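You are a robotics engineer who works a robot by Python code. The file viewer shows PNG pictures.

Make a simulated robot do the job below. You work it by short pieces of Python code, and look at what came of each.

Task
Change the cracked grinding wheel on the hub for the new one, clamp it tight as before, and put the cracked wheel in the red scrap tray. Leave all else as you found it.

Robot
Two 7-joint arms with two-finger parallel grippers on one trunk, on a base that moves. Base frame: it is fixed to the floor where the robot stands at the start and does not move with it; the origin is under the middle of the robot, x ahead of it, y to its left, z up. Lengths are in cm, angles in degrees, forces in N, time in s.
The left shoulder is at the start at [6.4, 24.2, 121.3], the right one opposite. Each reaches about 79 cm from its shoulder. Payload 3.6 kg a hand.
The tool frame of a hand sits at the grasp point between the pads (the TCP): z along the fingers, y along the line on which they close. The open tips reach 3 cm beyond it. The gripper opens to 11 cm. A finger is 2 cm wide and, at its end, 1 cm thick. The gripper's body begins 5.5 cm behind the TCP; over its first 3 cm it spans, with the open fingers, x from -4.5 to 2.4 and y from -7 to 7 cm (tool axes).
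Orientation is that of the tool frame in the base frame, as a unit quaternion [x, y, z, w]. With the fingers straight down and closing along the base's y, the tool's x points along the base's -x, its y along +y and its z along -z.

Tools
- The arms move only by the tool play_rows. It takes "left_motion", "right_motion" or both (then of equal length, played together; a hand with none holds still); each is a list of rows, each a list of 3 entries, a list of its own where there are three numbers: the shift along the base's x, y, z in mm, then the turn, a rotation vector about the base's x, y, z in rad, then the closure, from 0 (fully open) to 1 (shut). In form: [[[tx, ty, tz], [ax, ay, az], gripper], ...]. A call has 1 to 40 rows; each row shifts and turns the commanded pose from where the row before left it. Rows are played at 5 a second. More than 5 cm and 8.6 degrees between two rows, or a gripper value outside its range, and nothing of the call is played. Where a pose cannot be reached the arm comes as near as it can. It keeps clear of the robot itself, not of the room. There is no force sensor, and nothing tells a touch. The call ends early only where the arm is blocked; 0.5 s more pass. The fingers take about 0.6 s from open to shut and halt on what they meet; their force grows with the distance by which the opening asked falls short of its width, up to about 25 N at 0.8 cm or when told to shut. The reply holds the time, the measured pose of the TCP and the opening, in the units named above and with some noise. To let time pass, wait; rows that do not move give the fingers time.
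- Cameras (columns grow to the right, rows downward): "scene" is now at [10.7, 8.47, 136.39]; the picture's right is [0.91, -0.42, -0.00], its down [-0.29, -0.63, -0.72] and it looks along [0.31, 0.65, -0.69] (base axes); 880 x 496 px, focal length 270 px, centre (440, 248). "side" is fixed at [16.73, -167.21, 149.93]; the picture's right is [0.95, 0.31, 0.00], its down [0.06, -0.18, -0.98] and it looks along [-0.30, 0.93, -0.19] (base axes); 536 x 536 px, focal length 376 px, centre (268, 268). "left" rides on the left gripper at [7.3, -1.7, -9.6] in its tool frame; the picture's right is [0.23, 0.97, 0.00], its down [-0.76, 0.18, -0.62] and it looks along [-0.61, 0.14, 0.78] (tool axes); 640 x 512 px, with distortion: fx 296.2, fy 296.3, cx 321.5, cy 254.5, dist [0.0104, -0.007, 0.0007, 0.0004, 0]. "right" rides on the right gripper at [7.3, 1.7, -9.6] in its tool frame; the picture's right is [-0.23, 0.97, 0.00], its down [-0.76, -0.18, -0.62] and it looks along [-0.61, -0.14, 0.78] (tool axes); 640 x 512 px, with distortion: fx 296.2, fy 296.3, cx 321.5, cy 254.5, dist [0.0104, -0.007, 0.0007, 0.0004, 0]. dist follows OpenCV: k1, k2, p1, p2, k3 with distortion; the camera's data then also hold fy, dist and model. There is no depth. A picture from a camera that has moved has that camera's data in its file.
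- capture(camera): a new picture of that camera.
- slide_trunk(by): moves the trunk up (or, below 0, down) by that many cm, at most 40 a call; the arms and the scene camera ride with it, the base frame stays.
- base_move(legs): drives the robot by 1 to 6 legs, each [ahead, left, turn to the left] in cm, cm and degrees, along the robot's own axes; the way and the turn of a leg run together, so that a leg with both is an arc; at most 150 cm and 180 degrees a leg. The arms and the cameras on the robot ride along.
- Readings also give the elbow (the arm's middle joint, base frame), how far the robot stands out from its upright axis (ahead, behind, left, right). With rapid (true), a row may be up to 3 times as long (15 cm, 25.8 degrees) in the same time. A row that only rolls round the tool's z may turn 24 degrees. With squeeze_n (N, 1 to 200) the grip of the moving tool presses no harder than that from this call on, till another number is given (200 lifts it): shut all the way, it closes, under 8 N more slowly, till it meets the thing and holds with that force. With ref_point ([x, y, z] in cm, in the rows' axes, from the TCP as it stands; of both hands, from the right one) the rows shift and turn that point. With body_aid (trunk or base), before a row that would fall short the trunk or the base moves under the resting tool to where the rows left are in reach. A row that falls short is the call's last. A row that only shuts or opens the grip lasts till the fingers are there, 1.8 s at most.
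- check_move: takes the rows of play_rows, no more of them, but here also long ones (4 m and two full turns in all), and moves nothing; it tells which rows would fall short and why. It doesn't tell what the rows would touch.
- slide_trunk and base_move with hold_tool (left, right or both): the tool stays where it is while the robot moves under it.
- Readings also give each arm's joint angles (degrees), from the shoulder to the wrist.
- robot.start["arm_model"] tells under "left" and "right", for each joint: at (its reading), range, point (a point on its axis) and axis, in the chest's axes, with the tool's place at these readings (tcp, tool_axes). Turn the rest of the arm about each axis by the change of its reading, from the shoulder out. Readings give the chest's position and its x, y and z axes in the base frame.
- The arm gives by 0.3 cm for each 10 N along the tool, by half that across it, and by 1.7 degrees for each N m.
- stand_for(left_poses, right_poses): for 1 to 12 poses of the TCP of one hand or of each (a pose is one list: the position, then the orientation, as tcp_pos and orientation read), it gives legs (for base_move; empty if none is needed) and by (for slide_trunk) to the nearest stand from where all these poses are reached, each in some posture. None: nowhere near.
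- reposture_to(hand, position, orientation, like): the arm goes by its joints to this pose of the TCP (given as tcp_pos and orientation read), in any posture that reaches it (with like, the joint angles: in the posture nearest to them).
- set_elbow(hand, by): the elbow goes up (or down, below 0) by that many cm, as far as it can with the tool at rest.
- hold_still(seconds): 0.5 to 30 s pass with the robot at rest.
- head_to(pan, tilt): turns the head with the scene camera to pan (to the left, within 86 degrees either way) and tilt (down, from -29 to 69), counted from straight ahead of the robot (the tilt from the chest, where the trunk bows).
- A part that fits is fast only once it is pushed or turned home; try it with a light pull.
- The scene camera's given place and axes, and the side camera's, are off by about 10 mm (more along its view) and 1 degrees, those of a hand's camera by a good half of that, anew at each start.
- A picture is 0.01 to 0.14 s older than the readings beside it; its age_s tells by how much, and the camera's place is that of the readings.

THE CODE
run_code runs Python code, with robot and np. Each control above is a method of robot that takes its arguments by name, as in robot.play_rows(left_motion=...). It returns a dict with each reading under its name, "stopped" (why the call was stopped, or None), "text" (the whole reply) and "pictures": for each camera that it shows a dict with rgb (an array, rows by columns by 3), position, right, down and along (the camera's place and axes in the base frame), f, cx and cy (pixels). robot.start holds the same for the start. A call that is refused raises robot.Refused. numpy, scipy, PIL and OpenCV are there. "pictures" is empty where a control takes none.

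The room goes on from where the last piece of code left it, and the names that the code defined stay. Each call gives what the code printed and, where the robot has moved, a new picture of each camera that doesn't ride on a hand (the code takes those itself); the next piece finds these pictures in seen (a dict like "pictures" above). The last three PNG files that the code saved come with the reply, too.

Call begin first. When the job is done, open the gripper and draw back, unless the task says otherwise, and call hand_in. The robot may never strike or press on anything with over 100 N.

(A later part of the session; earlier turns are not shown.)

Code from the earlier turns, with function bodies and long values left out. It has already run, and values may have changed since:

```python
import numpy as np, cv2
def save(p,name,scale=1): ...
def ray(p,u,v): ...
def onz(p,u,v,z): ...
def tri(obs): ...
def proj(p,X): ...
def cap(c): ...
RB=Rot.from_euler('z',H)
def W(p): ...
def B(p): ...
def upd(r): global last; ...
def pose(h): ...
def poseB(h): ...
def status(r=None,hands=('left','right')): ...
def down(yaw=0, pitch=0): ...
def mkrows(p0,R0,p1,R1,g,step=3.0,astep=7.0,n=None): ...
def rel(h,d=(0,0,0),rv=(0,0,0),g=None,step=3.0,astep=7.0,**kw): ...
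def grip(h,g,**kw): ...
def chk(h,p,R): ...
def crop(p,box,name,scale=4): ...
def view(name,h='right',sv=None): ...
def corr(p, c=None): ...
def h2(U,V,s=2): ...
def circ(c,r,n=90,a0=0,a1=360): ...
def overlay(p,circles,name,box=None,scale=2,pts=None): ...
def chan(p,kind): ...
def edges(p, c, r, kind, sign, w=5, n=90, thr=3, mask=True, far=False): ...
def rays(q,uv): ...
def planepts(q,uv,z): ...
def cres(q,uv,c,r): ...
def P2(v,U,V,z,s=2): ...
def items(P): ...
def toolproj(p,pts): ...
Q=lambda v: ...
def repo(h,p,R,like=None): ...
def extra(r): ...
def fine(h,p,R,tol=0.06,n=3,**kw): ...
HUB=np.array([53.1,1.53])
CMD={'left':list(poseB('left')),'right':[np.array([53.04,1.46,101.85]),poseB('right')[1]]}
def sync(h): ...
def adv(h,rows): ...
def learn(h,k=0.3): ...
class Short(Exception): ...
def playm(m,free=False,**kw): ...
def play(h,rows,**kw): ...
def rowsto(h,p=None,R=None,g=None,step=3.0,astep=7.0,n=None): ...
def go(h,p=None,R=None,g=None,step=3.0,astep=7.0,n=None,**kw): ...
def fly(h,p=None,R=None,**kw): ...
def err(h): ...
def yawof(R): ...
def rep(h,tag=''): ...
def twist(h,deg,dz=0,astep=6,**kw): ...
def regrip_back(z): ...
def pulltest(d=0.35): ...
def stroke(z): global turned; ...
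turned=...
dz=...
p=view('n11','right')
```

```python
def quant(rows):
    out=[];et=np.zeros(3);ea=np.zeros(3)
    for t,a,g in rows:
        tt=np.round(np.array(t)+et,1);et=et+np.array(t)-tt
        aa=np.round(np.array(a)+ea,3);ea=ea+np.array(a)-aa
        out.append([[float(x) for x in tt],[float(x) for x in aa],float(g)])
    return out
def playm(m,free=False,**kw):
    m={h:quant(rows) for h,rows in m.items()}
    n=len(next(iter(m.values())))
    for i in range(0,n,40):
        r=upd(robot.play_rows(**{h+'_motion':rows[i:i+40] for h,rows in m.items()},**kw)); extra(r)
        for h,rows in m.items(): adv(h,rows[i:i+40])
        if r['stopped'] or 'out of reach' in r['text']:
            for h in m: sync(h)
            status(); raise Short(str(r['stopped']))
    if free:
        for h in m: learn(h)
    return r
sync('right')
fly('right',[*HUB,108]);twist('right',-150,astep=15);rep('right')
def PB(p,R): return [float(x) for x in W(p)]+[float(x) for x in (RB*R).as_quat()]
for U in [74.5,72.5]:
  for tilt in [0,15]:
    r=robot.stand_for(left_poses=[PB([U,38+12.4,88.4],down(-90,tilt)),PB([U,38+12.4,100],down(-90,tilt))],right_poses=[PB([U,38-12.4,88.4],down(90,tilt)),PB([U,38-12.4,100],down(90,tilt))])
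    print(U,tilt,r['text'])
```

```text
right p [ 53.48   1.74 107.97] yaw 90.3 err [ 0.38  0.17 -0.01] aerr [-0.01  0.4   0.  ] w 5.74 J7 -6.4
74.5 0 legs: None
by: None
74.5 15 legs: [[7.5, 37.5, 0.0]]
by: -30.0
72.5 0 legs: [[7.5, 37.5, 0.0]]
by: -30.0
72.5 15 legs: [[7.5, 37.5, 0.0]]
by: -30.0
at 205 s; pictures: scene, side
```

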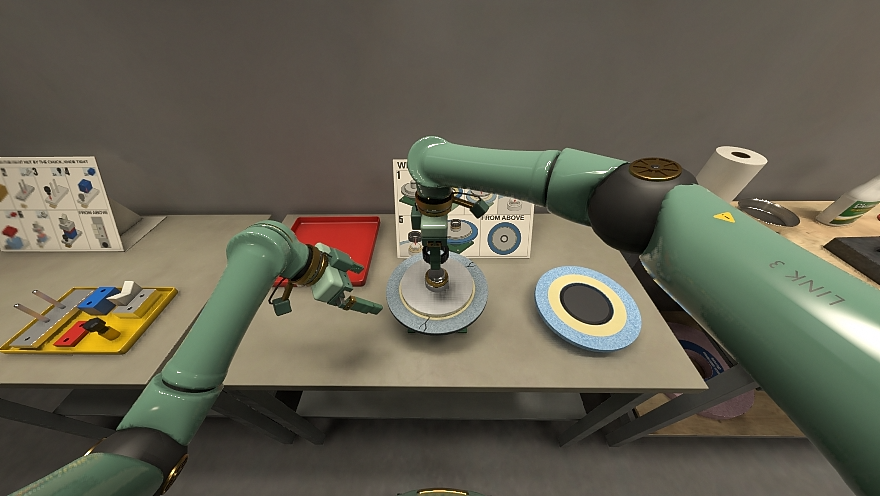

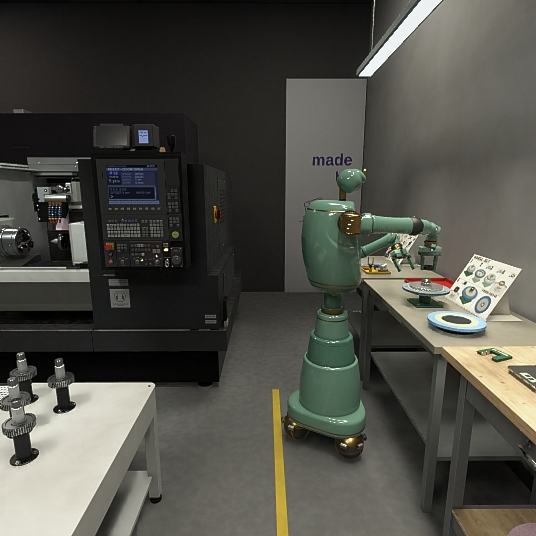

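```python
NUTP=np.array([40,-17.0])
fly('right',[*NUTP,106],down(90));status(hands=['right'])
fly('right',[*NUTP,96]);fly('right',[*NUTP,90],step=1.5);rep('right');status(hands=['right'])
def descend(h,zmin,dz=0.25,thr=0.3,verbose=True):
    e0=[]
    while CMD[h][0][2]>zmin:
        z0=poseB(h)[0][2]
        rel(h,(0,0,-dz),step=0.15)
        p=poseB(h)[0];e=p[2]-CMD[h][0][2]
        if verbose: print('  cmd %.2f'%CMD[h][0][2],p,'e %.2f'%e)
        if e>thr: return True
    return False
go('right',[*NUTP,88.9],step=0.5)
print(descend('right',87.3))
p=view('t1','right');save(p,'a.png',2)
```

```text
right B [ 40.12 -16.84 106.05] x [ 0.01 -1.    0.  ] y [-1.   -0.01  0.01] z [-0.01 -0.   -1.  ] w 5.74 J [95.8, 40.0, -108.9, 113.0, 111.4, -87.6, 8.3] elb [ 29.41 -42.57 133.46]
t 207.3 stopped None chest [  1.91  -0.22 133.09]
 right p [ 40.01 -16.96  89.93] yaw 89.8 err [ 0.01  0.03 -0.05] aerr [-0.    0.22 -0.16] w 5.74 J7 1.2
right B [ 40.01 -16.96  89.93] x [-0. -1. -0.] y [-1.    0.    0.01] z [-0.01  0.   -1.  ] w 5.74 J [74.5, 33.9, -111.1, 96.7, 89.7, -73.1, 1.2] elb [ 29.18 -39.73 123.43]
t 209.6 stopped None chest [  1.88  -0.25 133.09]
  cmd 88.65 [ 40.05 -16.93  88.59] e -0.06
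  cmd 88.40 [ 40.11 -17.08  88.37] e -0.03
  cmd 88.15 [ 40.12 -16.91  88.17] e 0.02
  cmd 87.90 [ 40.13 -16.95  88.06] e 0.16
  cmd 87.65 [ 40.11 -16.95  88.04] e 0.39
True
at 214 s; pictures: scene, side, a.png
```

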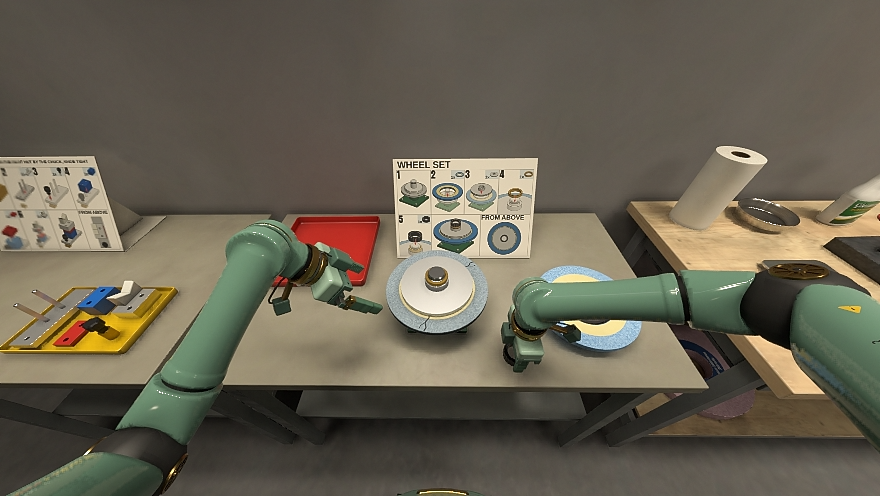

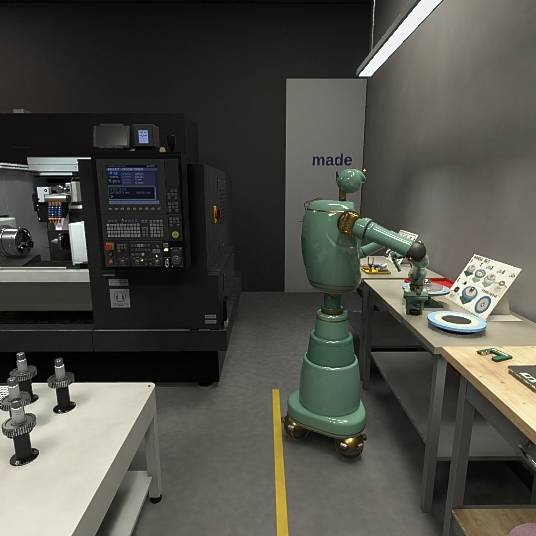

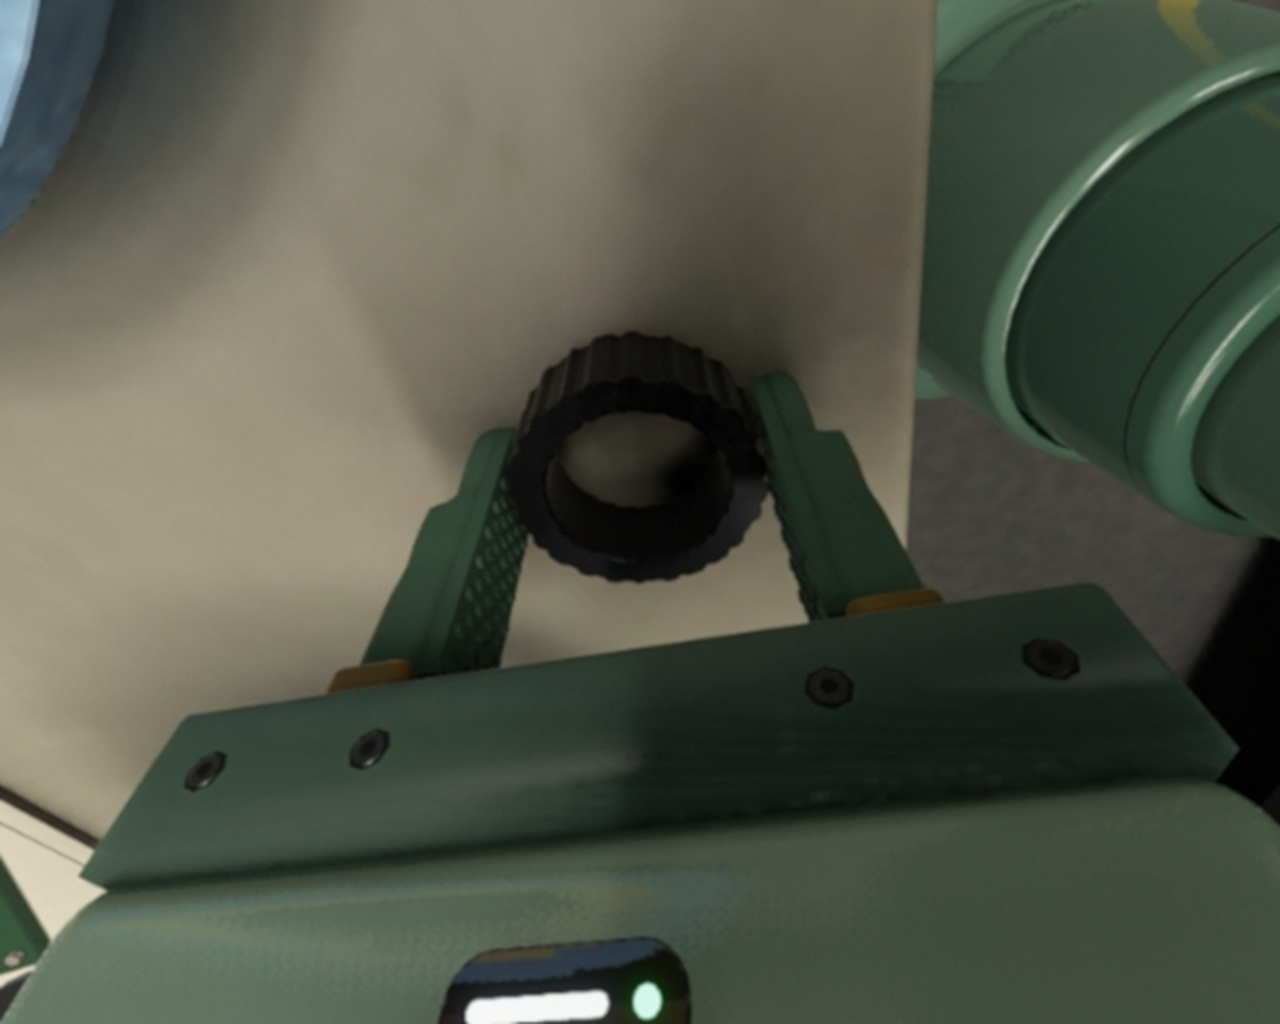

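```python
go('right',[*NUTP,88.12]);rep('right')
grip('right',0.47);grip('right',0.3);rep('right')
p=view('t2','right');crop(p,(220,130,420,310),'a.png',5)
fly('right',[*NUTP,97],step=1.5)
p=view('t3','right')
fly('right',[43,-19,104],down(60,35),g=0.0);status(hands=['right'])
p=view('rs2','right');save(p,'b.png',2)
```

```text
right p [ 40.02 -16.96  88.08] yaw 89.9 err [ 0.02  0.04 -0.04] aerr [-0.    0.22 -0.  ] w 5.74 J7 -0.1
 right p [ 40.03 -16.95  88.11] yaw 89.9 err [ 0.02  0.05 -0.01] aerr [-0.    0.22 -0.  ] w 7.72 J7 -0.1
right B [ 43.02 -19.04 103.94] x [-0.41 -0.71 -0.57] y [-0.87  0.5  -0.  ] z [ 0.29  0.49 -0.82] w 10.99 J [76.3, 61.0, -96.6, 116.4, 86.7, -46.7, 9.5] elb [ 20.31 -50.08 127.74]
t 220.9 stopped None chest [  1.79  -0.2  133.31]
at 221 s; pictures: scene, side, a.png, b.png
```

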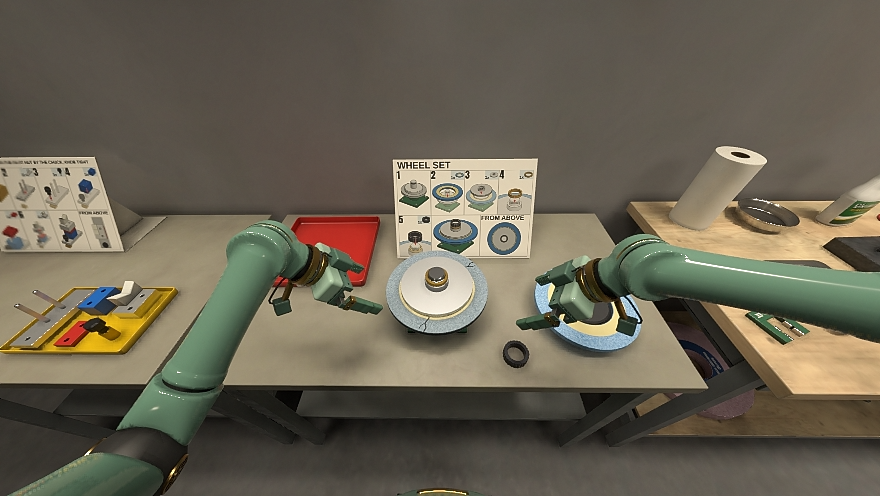

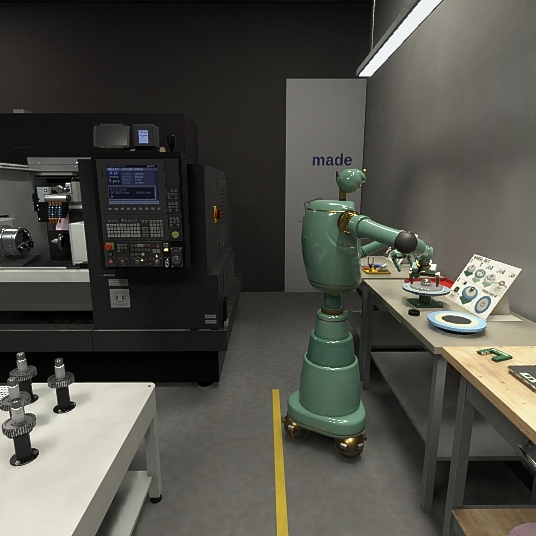

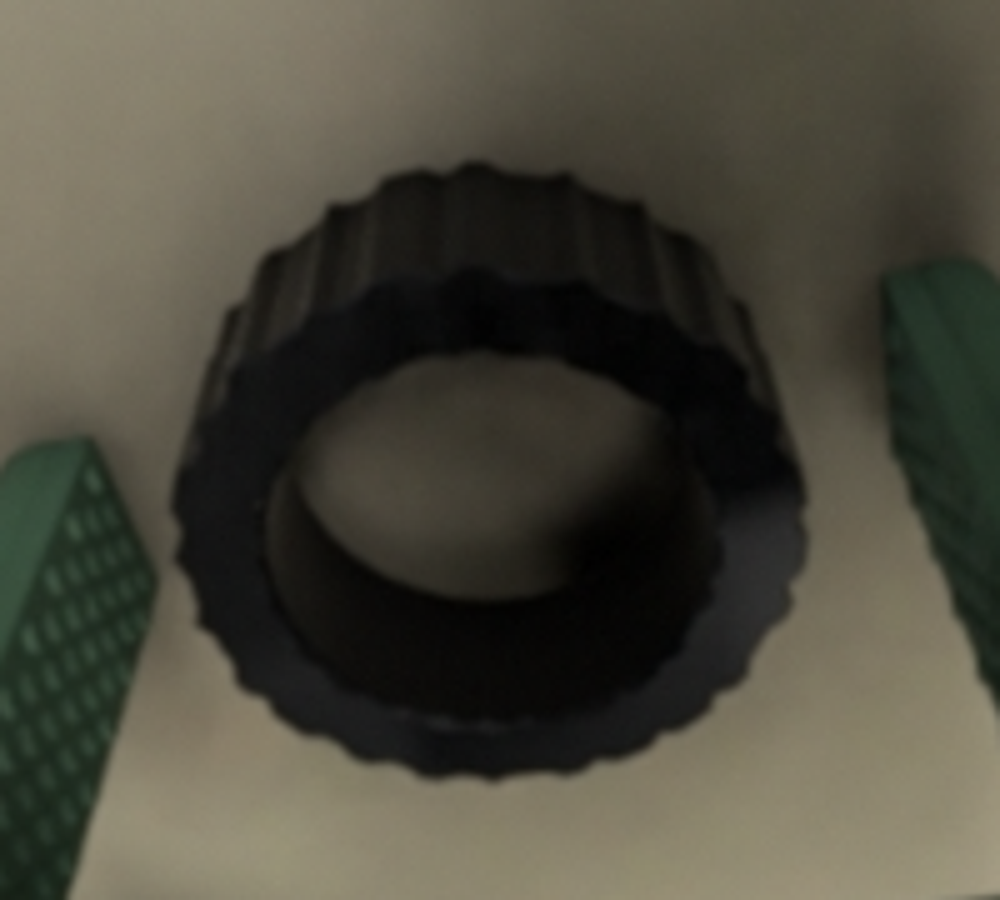

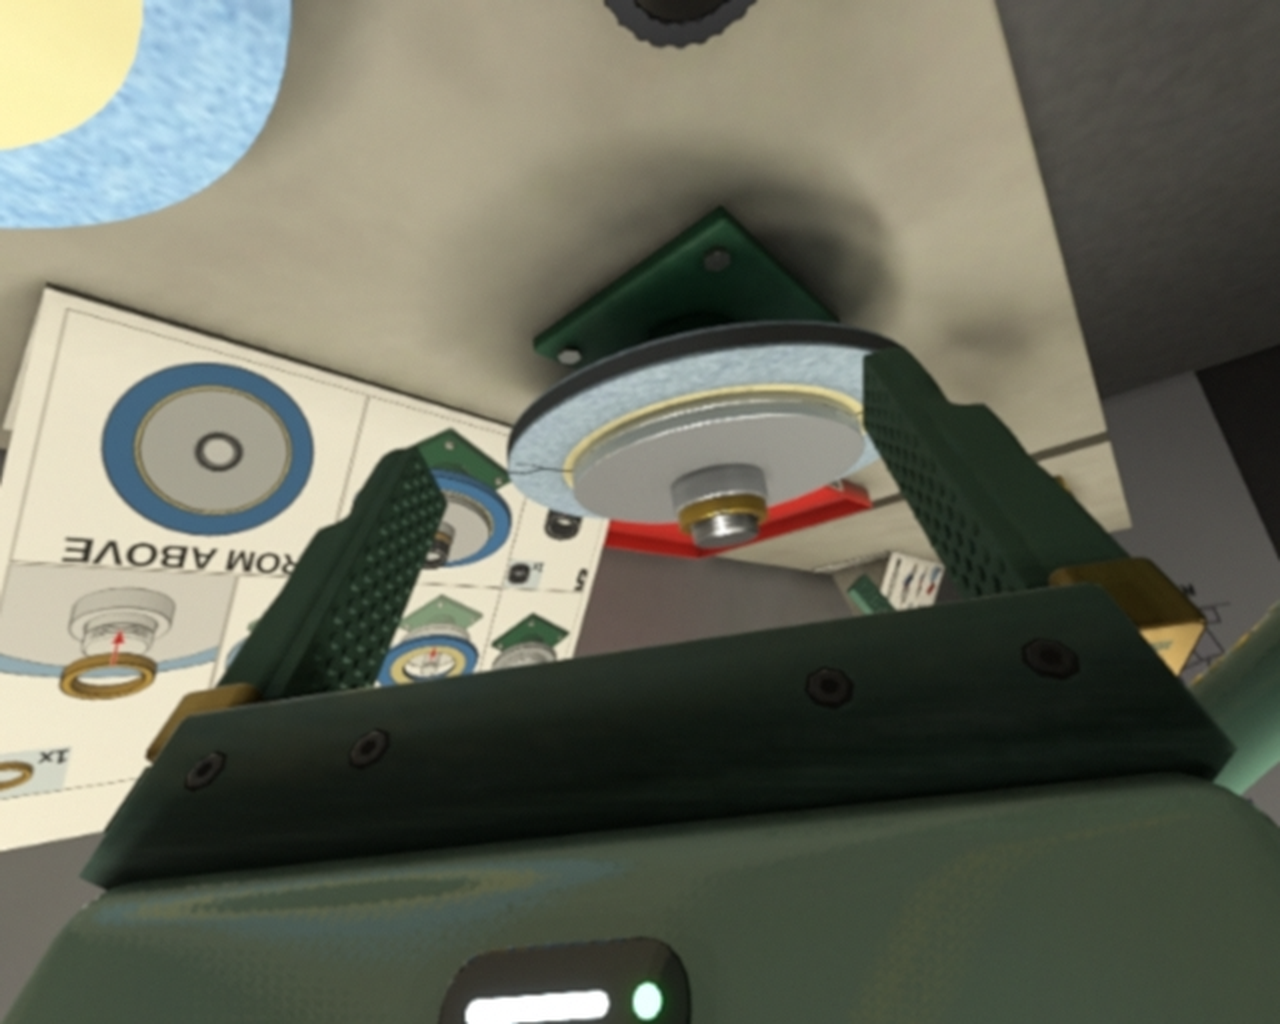

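```python
sync('left')
fly('left',[50,14,110],down(-70,10));status(hands=['left'])
r=upd(robot.set_elbow(hand='left',by=8));extra(r);sync('left');status(hands=['left'])
fly('left',[*HUB,107],down(-70),g=0.3);status(hands=['left'])
p=view('g0','left');overlay(p,[((*HUB,98.65),2.65),((*HUB,99.5),1.85),((*HUB,95.8),8.75)],'c.png',(200,50,460,290),4)
fly('left',[*HUB,102.5],step=1.5);rep('left')
fly('left',[*HUB,100.9],step=0.5);rep('left')
p=view('g1','left');crop(p,(220,130,420,310),'a.png',5)
p=view('g1r','right');crop(p,(280,190,440,330),'b.png',7)
```

```text
left B [ 50.21  13.79 110.07] x [-0.34  0.93 -0.17] y [0.94 0.35 0.  ] z [ 0.06 -0.16 -0.99] w 11.0 J [56.4, 23.1, -43.1, 91.9, 109.8, -137.6, 29.8] elb [ 28.78  34.18 117.41]
t 222.7 stopped None chest [  1.83  -0.19 133.31]
left B [ 50.15  13.77 109.86] x [-0.34  0.93 -0.17] y [0.94 0.35 0.  ] z [ 0.06 -0.16 -0.99] w 11.0 J [72.6, 33.0, -69.4, 92.0, 111.1, -109.6, 20.5] elb [ 30.17  38.37 124.85]
t 224.0 stopped None chest [  1.82  -0.24 133.46]
left B [ 53.08   1.49 107.17] x [-0.34  0.94  0.  ] y [ 0.94  0.34 -0.  ] z [-0. -0. -1.] w 7.7 J [77.4, 4.8, -76.9, 61.9, 108.5, -113.6, 22.1] elb [ 34.24  23.66 125.64]
t 225.4 stopped None chest [  1.81  -0.29 133.46]
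 left p [ 53.05   1.64 102.63] yaw -70.4 err [-0.03  0.08  0.09] aerr [-0.07  0.03 -0.17] w 7.7 J7 17.2
 left p [ 53.02   1.63 100.89] yaw -70.4 err [-0.06  0.08 -0.01] aerr [-0.05  0.02 -0.12] w 7.7 J7 15.0
at 229 s; pictures: scene, side, c.png, a.png, b.png
```

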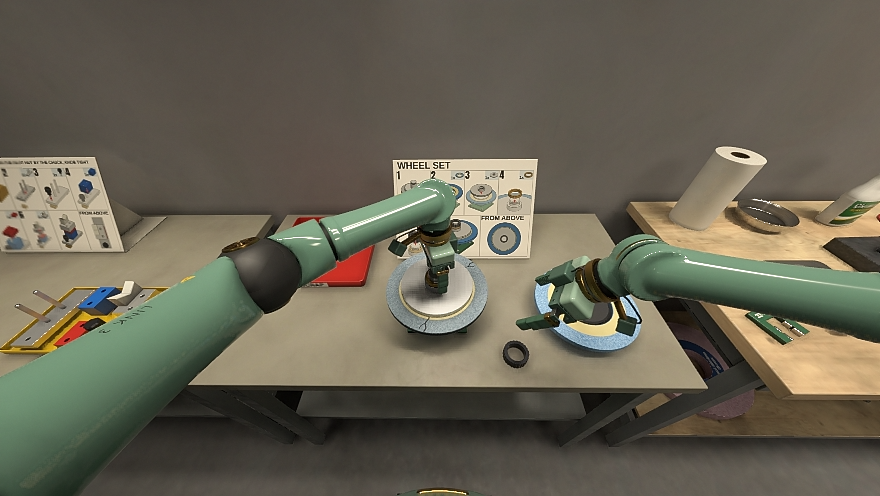

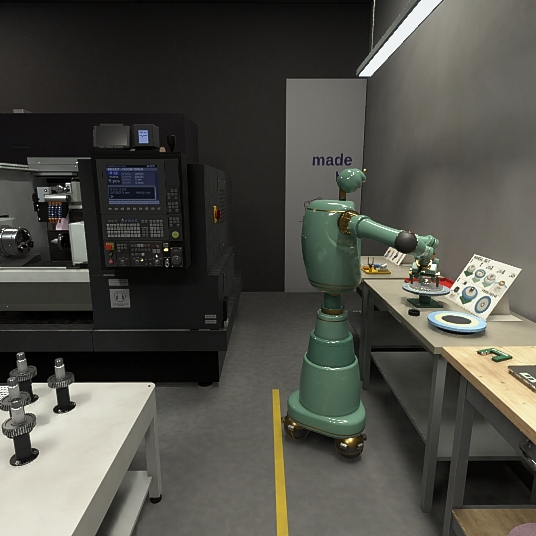

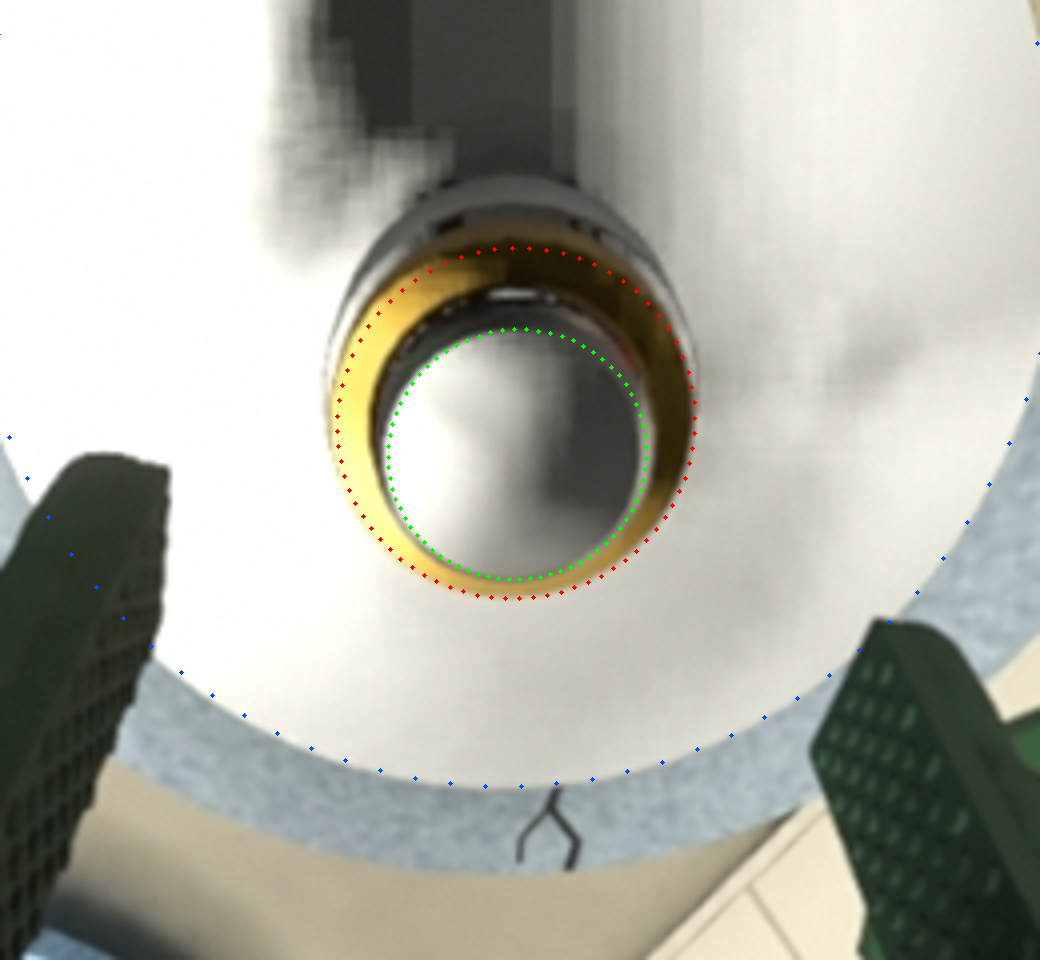

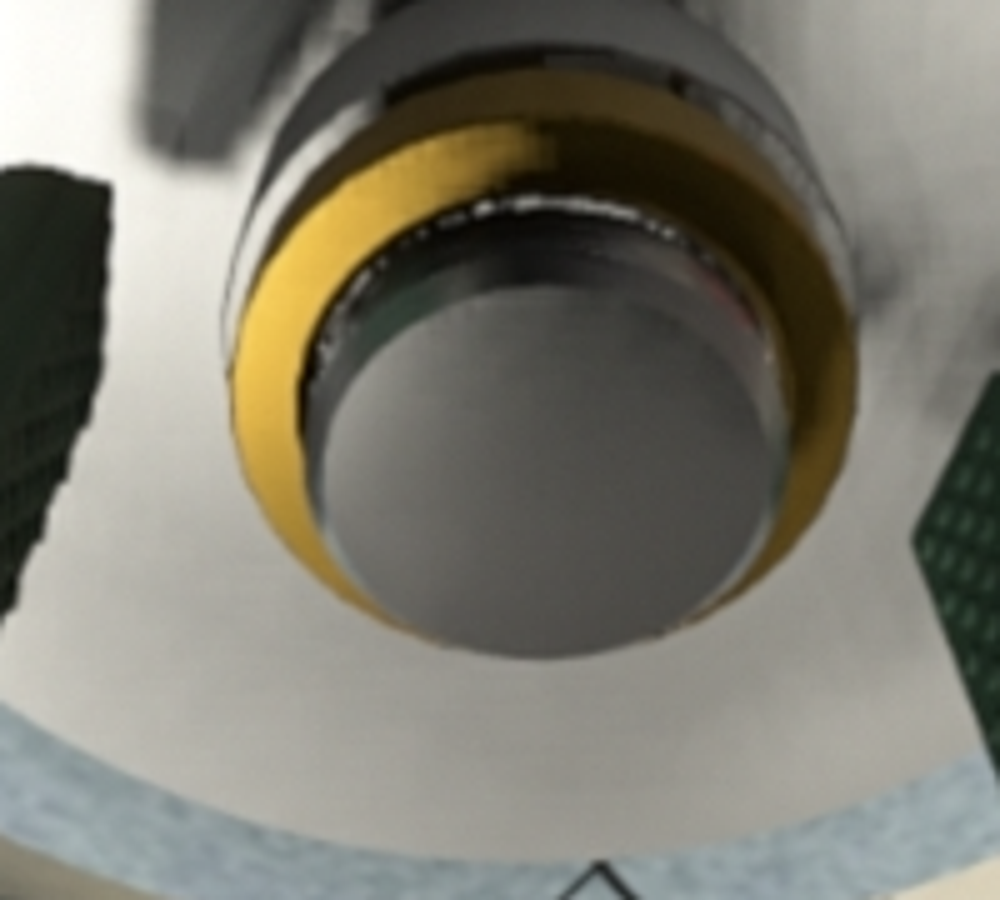

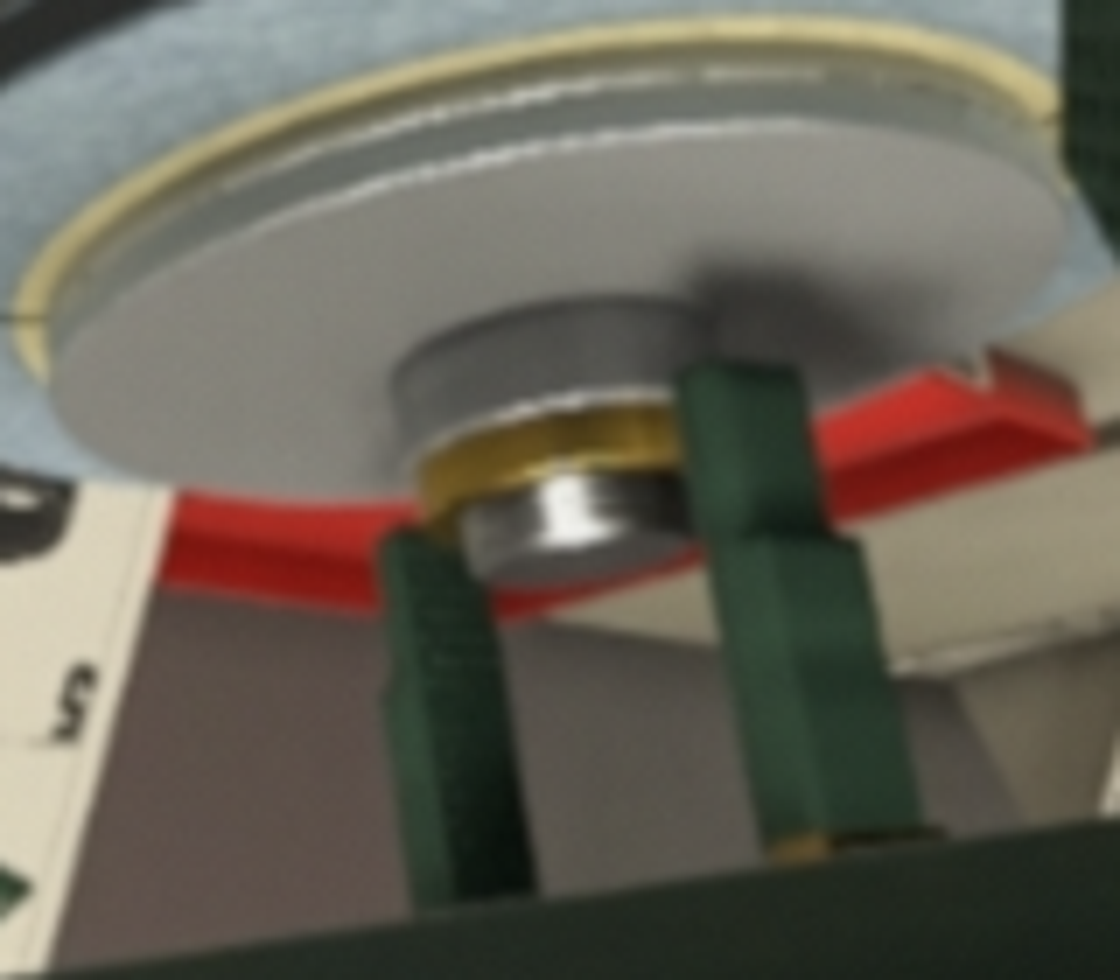

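```python
grip('left',0.45);grip('left',1.0);rep('left','shut')
p=view('g2','left');crop(p,(220,130,420,310),'a.png',5)
for i in range(3):
    rel('left',(0,0,0.4),step=0.2);rep('left')
p=view('g3r','right');crop(p,(280,190,440,330),'b.png',7)
```

```text
shut left p [ 53.01   1.6  101.  ] yaw -70.4 err [-0.07  0.04  0.1 ] aerr [-0.12 -0.39 -0.12] w 5.29 J7 15.1
 left p [ 53.06   1.6  101.32] yaw -70.4 err [-0.02  0.04  0.02] aerr [-0.12 -0.39 -0.12] w 5.29 J7 15.6
 left p [ 53.17   1.61 101.64] yaw -70.4 err [ 0.09  0.05 -0.06] aerr [-0.12 -0.39 -0.12] w 5.29 J7 16.0
 left p [ 53.05   1.66 102.11] yaw -70.1 err [-0.03  0.1   0.01] aerr [-0.28 -0.39  0.14] w 5.29 J7 16.8
at 234 s; pictures: scene, side, a.png, b.png
```

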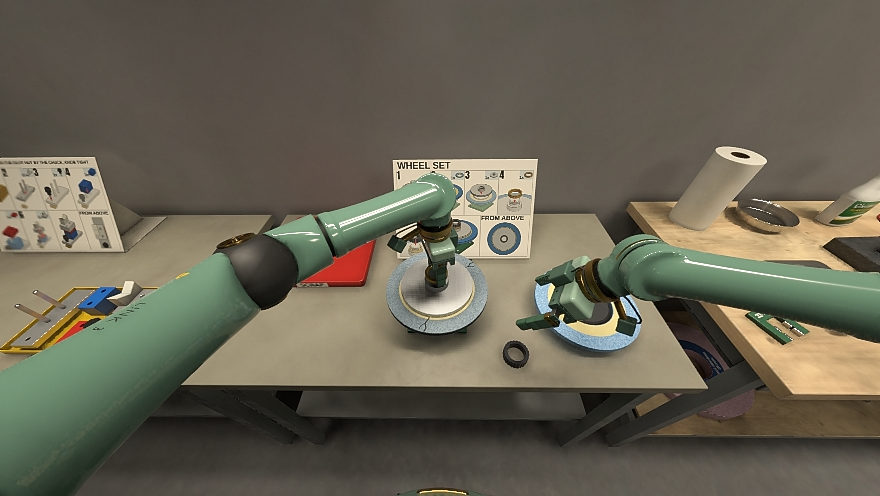

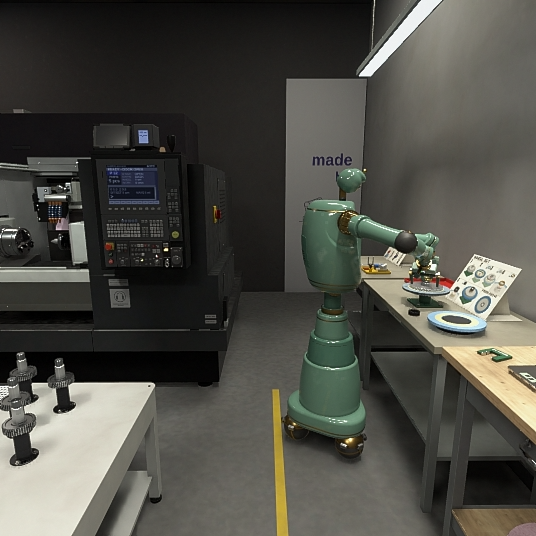

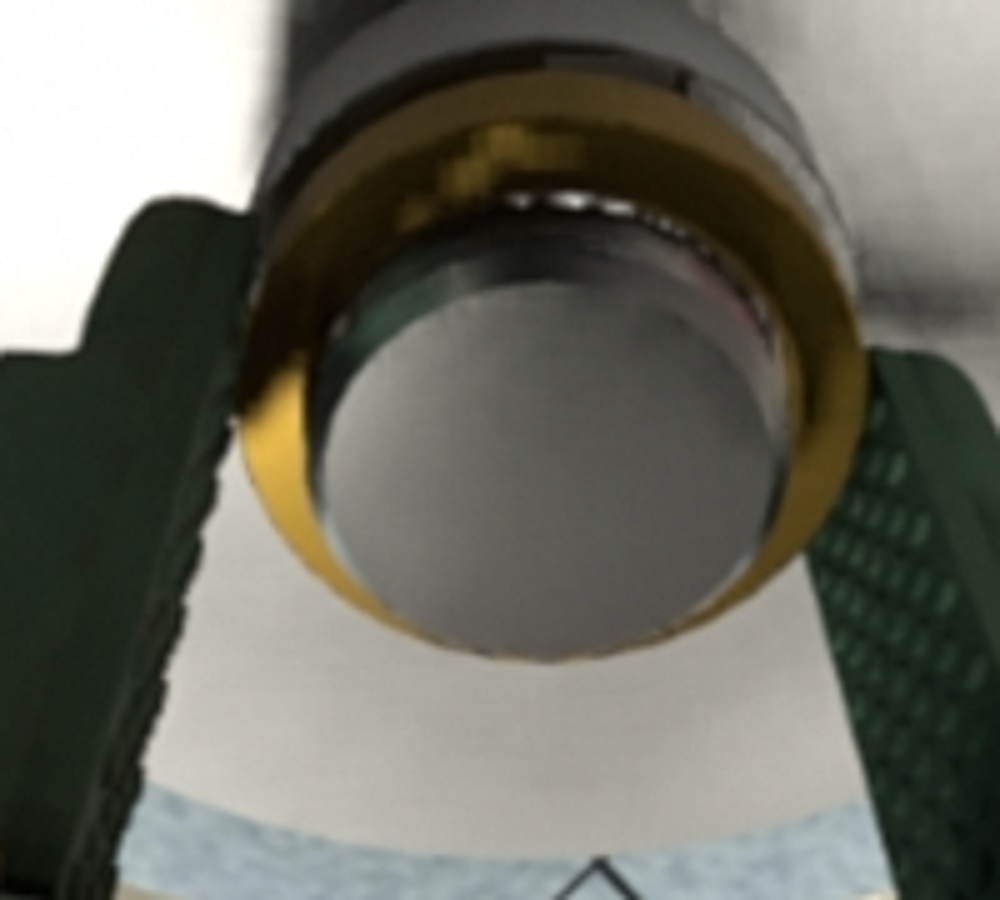

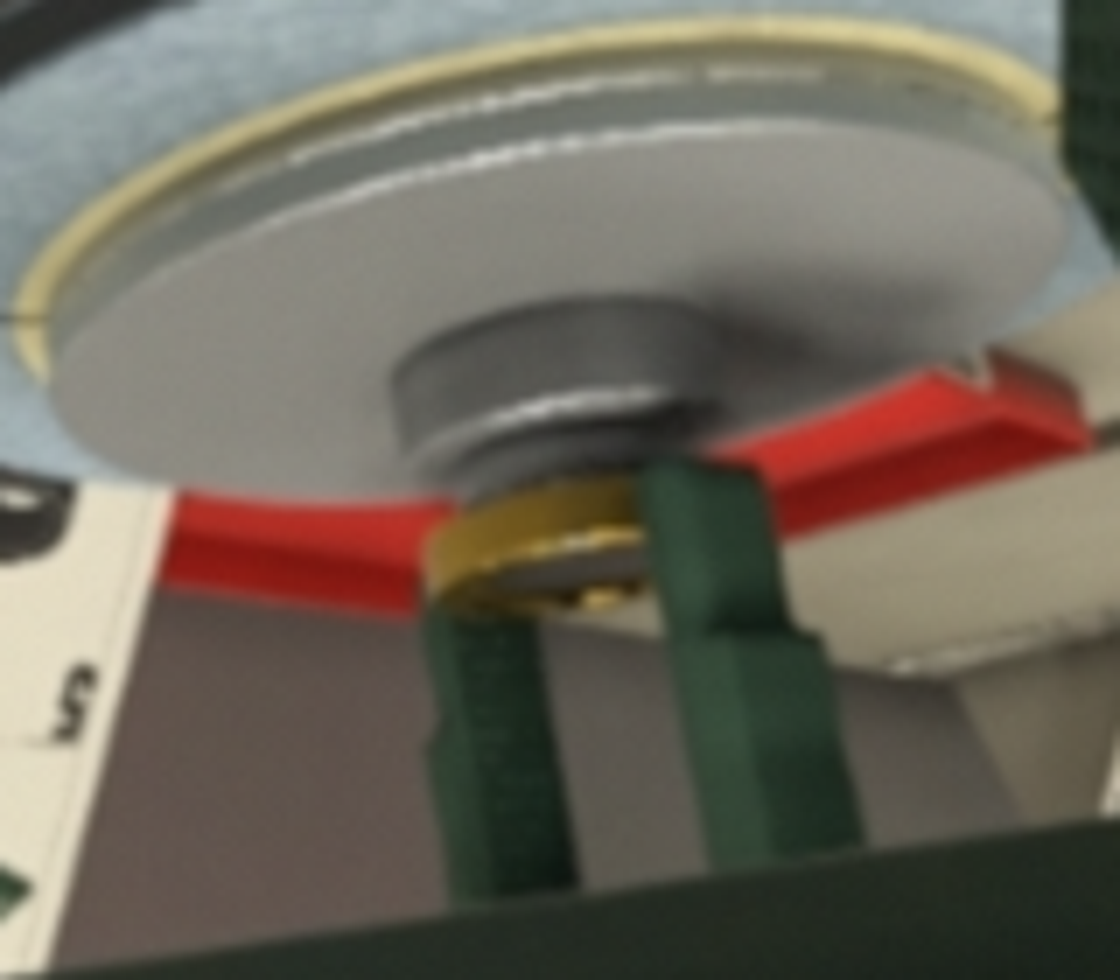

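```python
RINGP=np.array([40,20.0])
rel('left',(0,0,1.2),step=0.3);fly('left',[*HUB,107],step=1.5)
p=view('g4','left');crop(p,(200,50,460,310),'a.png',4)
fly('left',[*RINGP,105],down(-90),step=2.5);status(hands=['left'])
fly('left',[*RINGP,91],step=2);go('left',[*RINGP,89.1],step=0.6);status(hands=['left'])
print(descend('left',87.7,dz=0.2,thr=0.22))
p=view('g5','left');save(p,'b.png',2)
```

```text
left B [ 39.91  20.01 104.92] x [-0.    1.   -0.01] y [1. 0. 0.] z [ 0.   -0.01 -1.  ] w 5.29 J [66.4, 47.6, -75.4, 114.7, 108.7, -112.5, 11.6] elb [ 24.85  44.89 123.59]
t 239.0 stopped None chest [  1.84  -0.27 133.46]
left B [40.04 20.07 89.24] x [-0.    1.   -0.01] y [1. 0. 0.] z [ 0.   -0.01 -1.  ] w 5.29 J [47.3, 40.6, -75.3, 97.5, 82.5, -93.7, -5.7] elb [ 22.5   41.75 115.77]
t 241.8 stopped None chest [  1.8   -0.24 133.45]
  cmd 88.90 [39.88 20.14 89.12] e 0.22
  cmd 88.70 [39.9  20.12 89.01] e 0.31
True
at 243 s; pictures: scene, side, a.png, b.png
```

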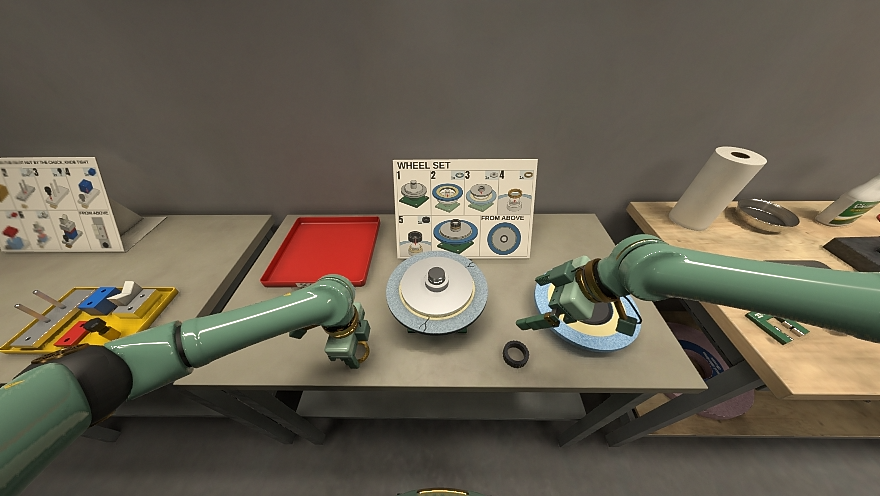

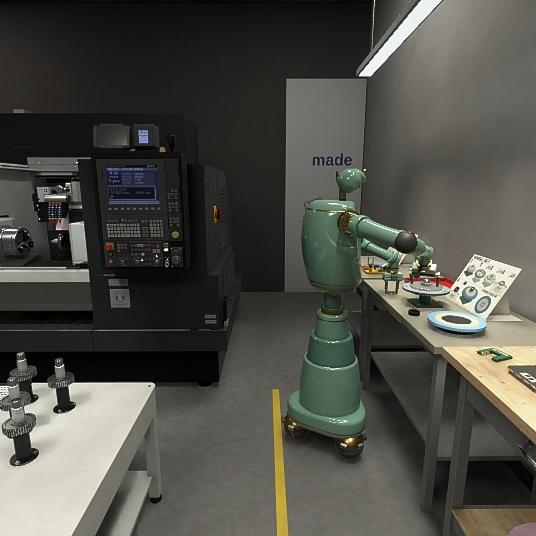

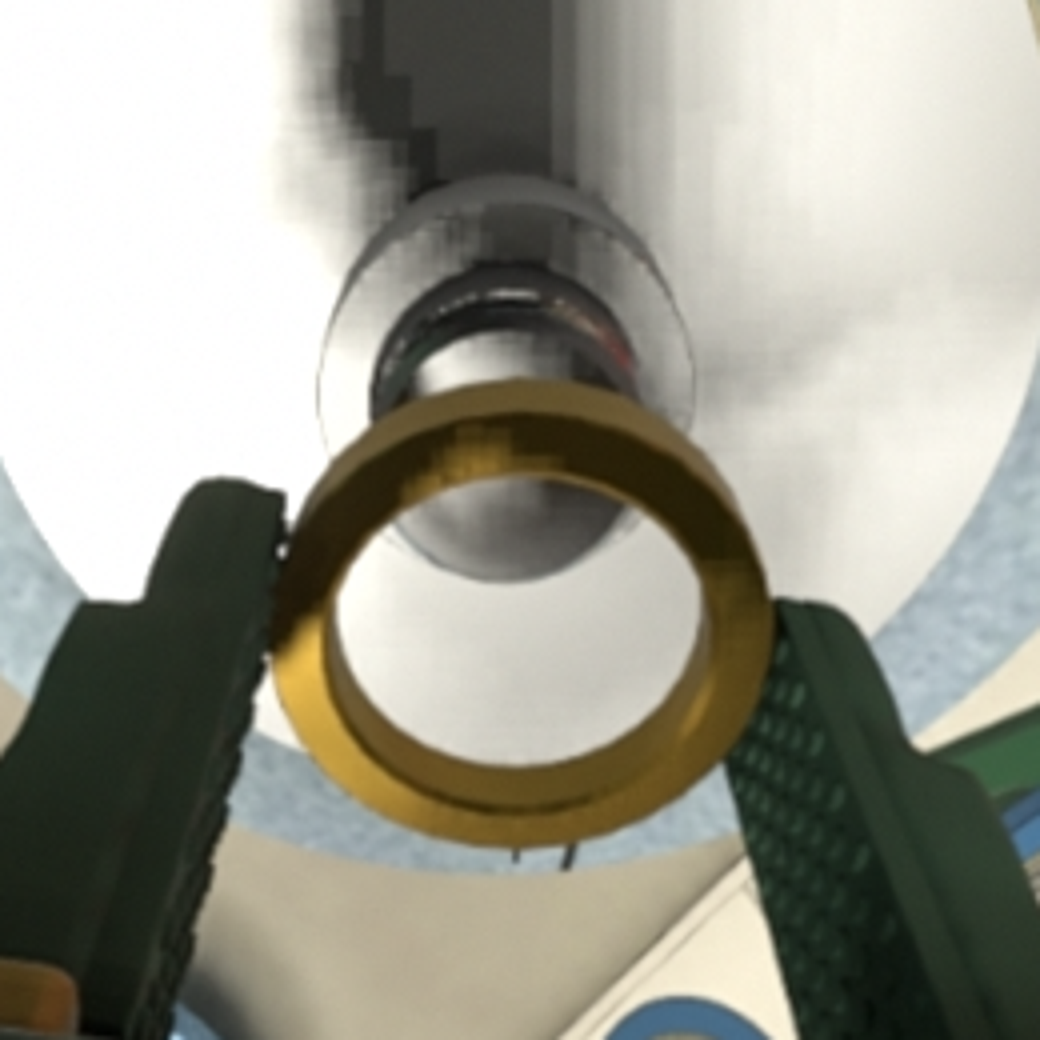

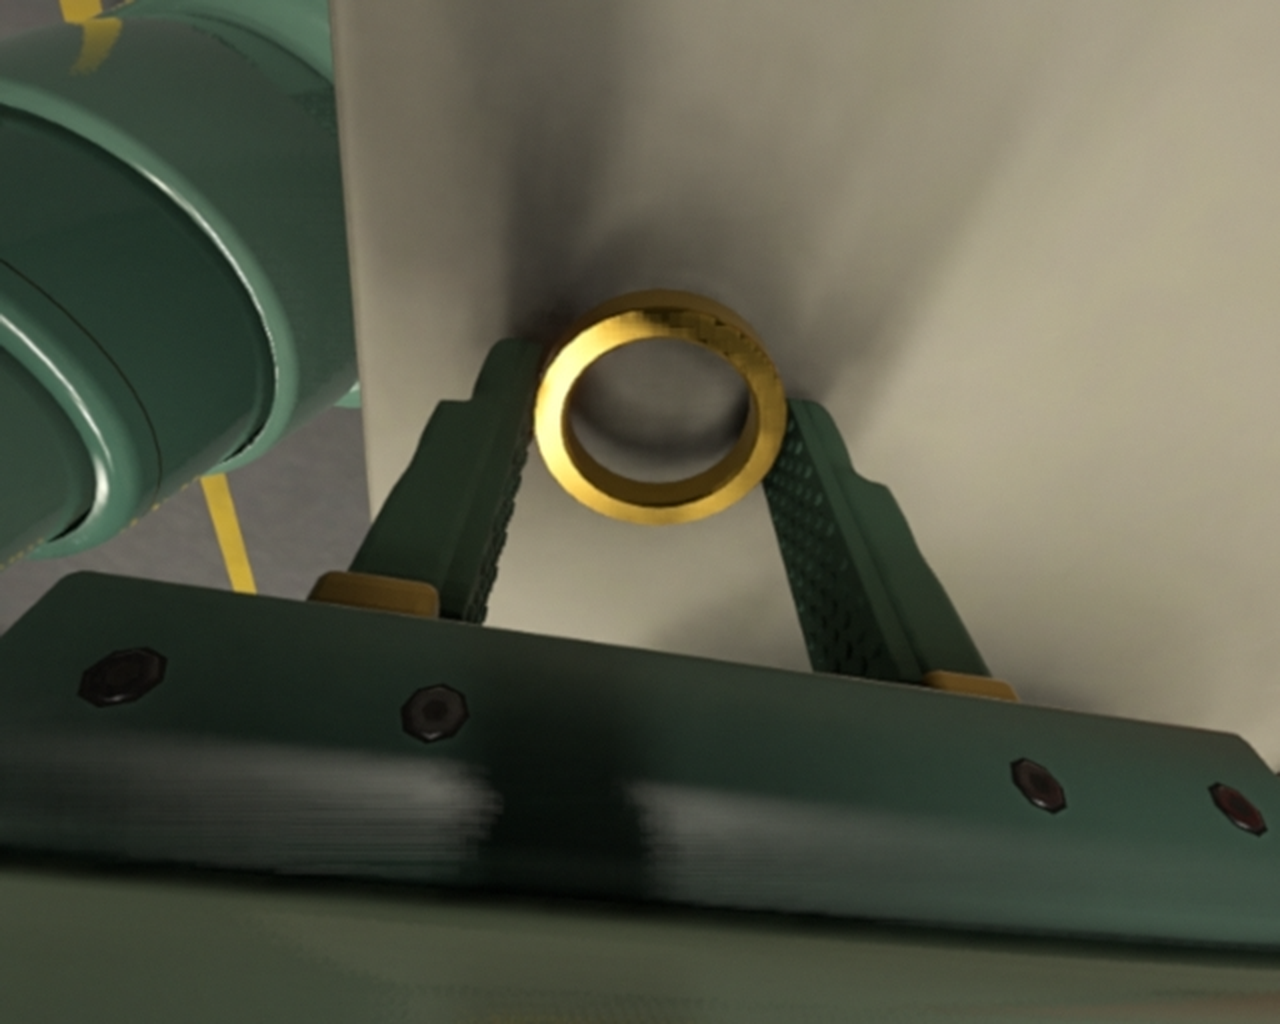

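```python
print(descend('left',87.7,dz=0.25,thr=0.42))
zc=poseB('left')[0][2]
if zc<88.5:
    go('left',[*RINGP,zc-0.1]);grip('left',0.5);grip('left',0.3);rep('left')
    p=view('g6','left');crop(p,(220,110,440,310),'a.png',5)
    fly('left',[*RINGP,98],step=1.5)
    p=view('g7','left');save(p,'b.png',2)
```

```text
cmd 88.45 [39.88 20.06 88.6 ] e 0.15
  cmd 88.20 [39.96 20.03 88.35] e 0.15
  cmd 87.95 [39.96 20.15 88.  ] e 0.05
  cmd 87.70 [39.97 20.16 87.99] e 0.29
  cmd 87.45 [39.97 20.16 87.99] e 0.54
True
 left p [39.98 20.14 87.98] yaw -89.7 err [-0.02  0.14  0.09] aerr [0.02 0.08 0.21] w 7.74 J7 -7.1
at 251 s; pictures: scene, side, a.png, b.png
```

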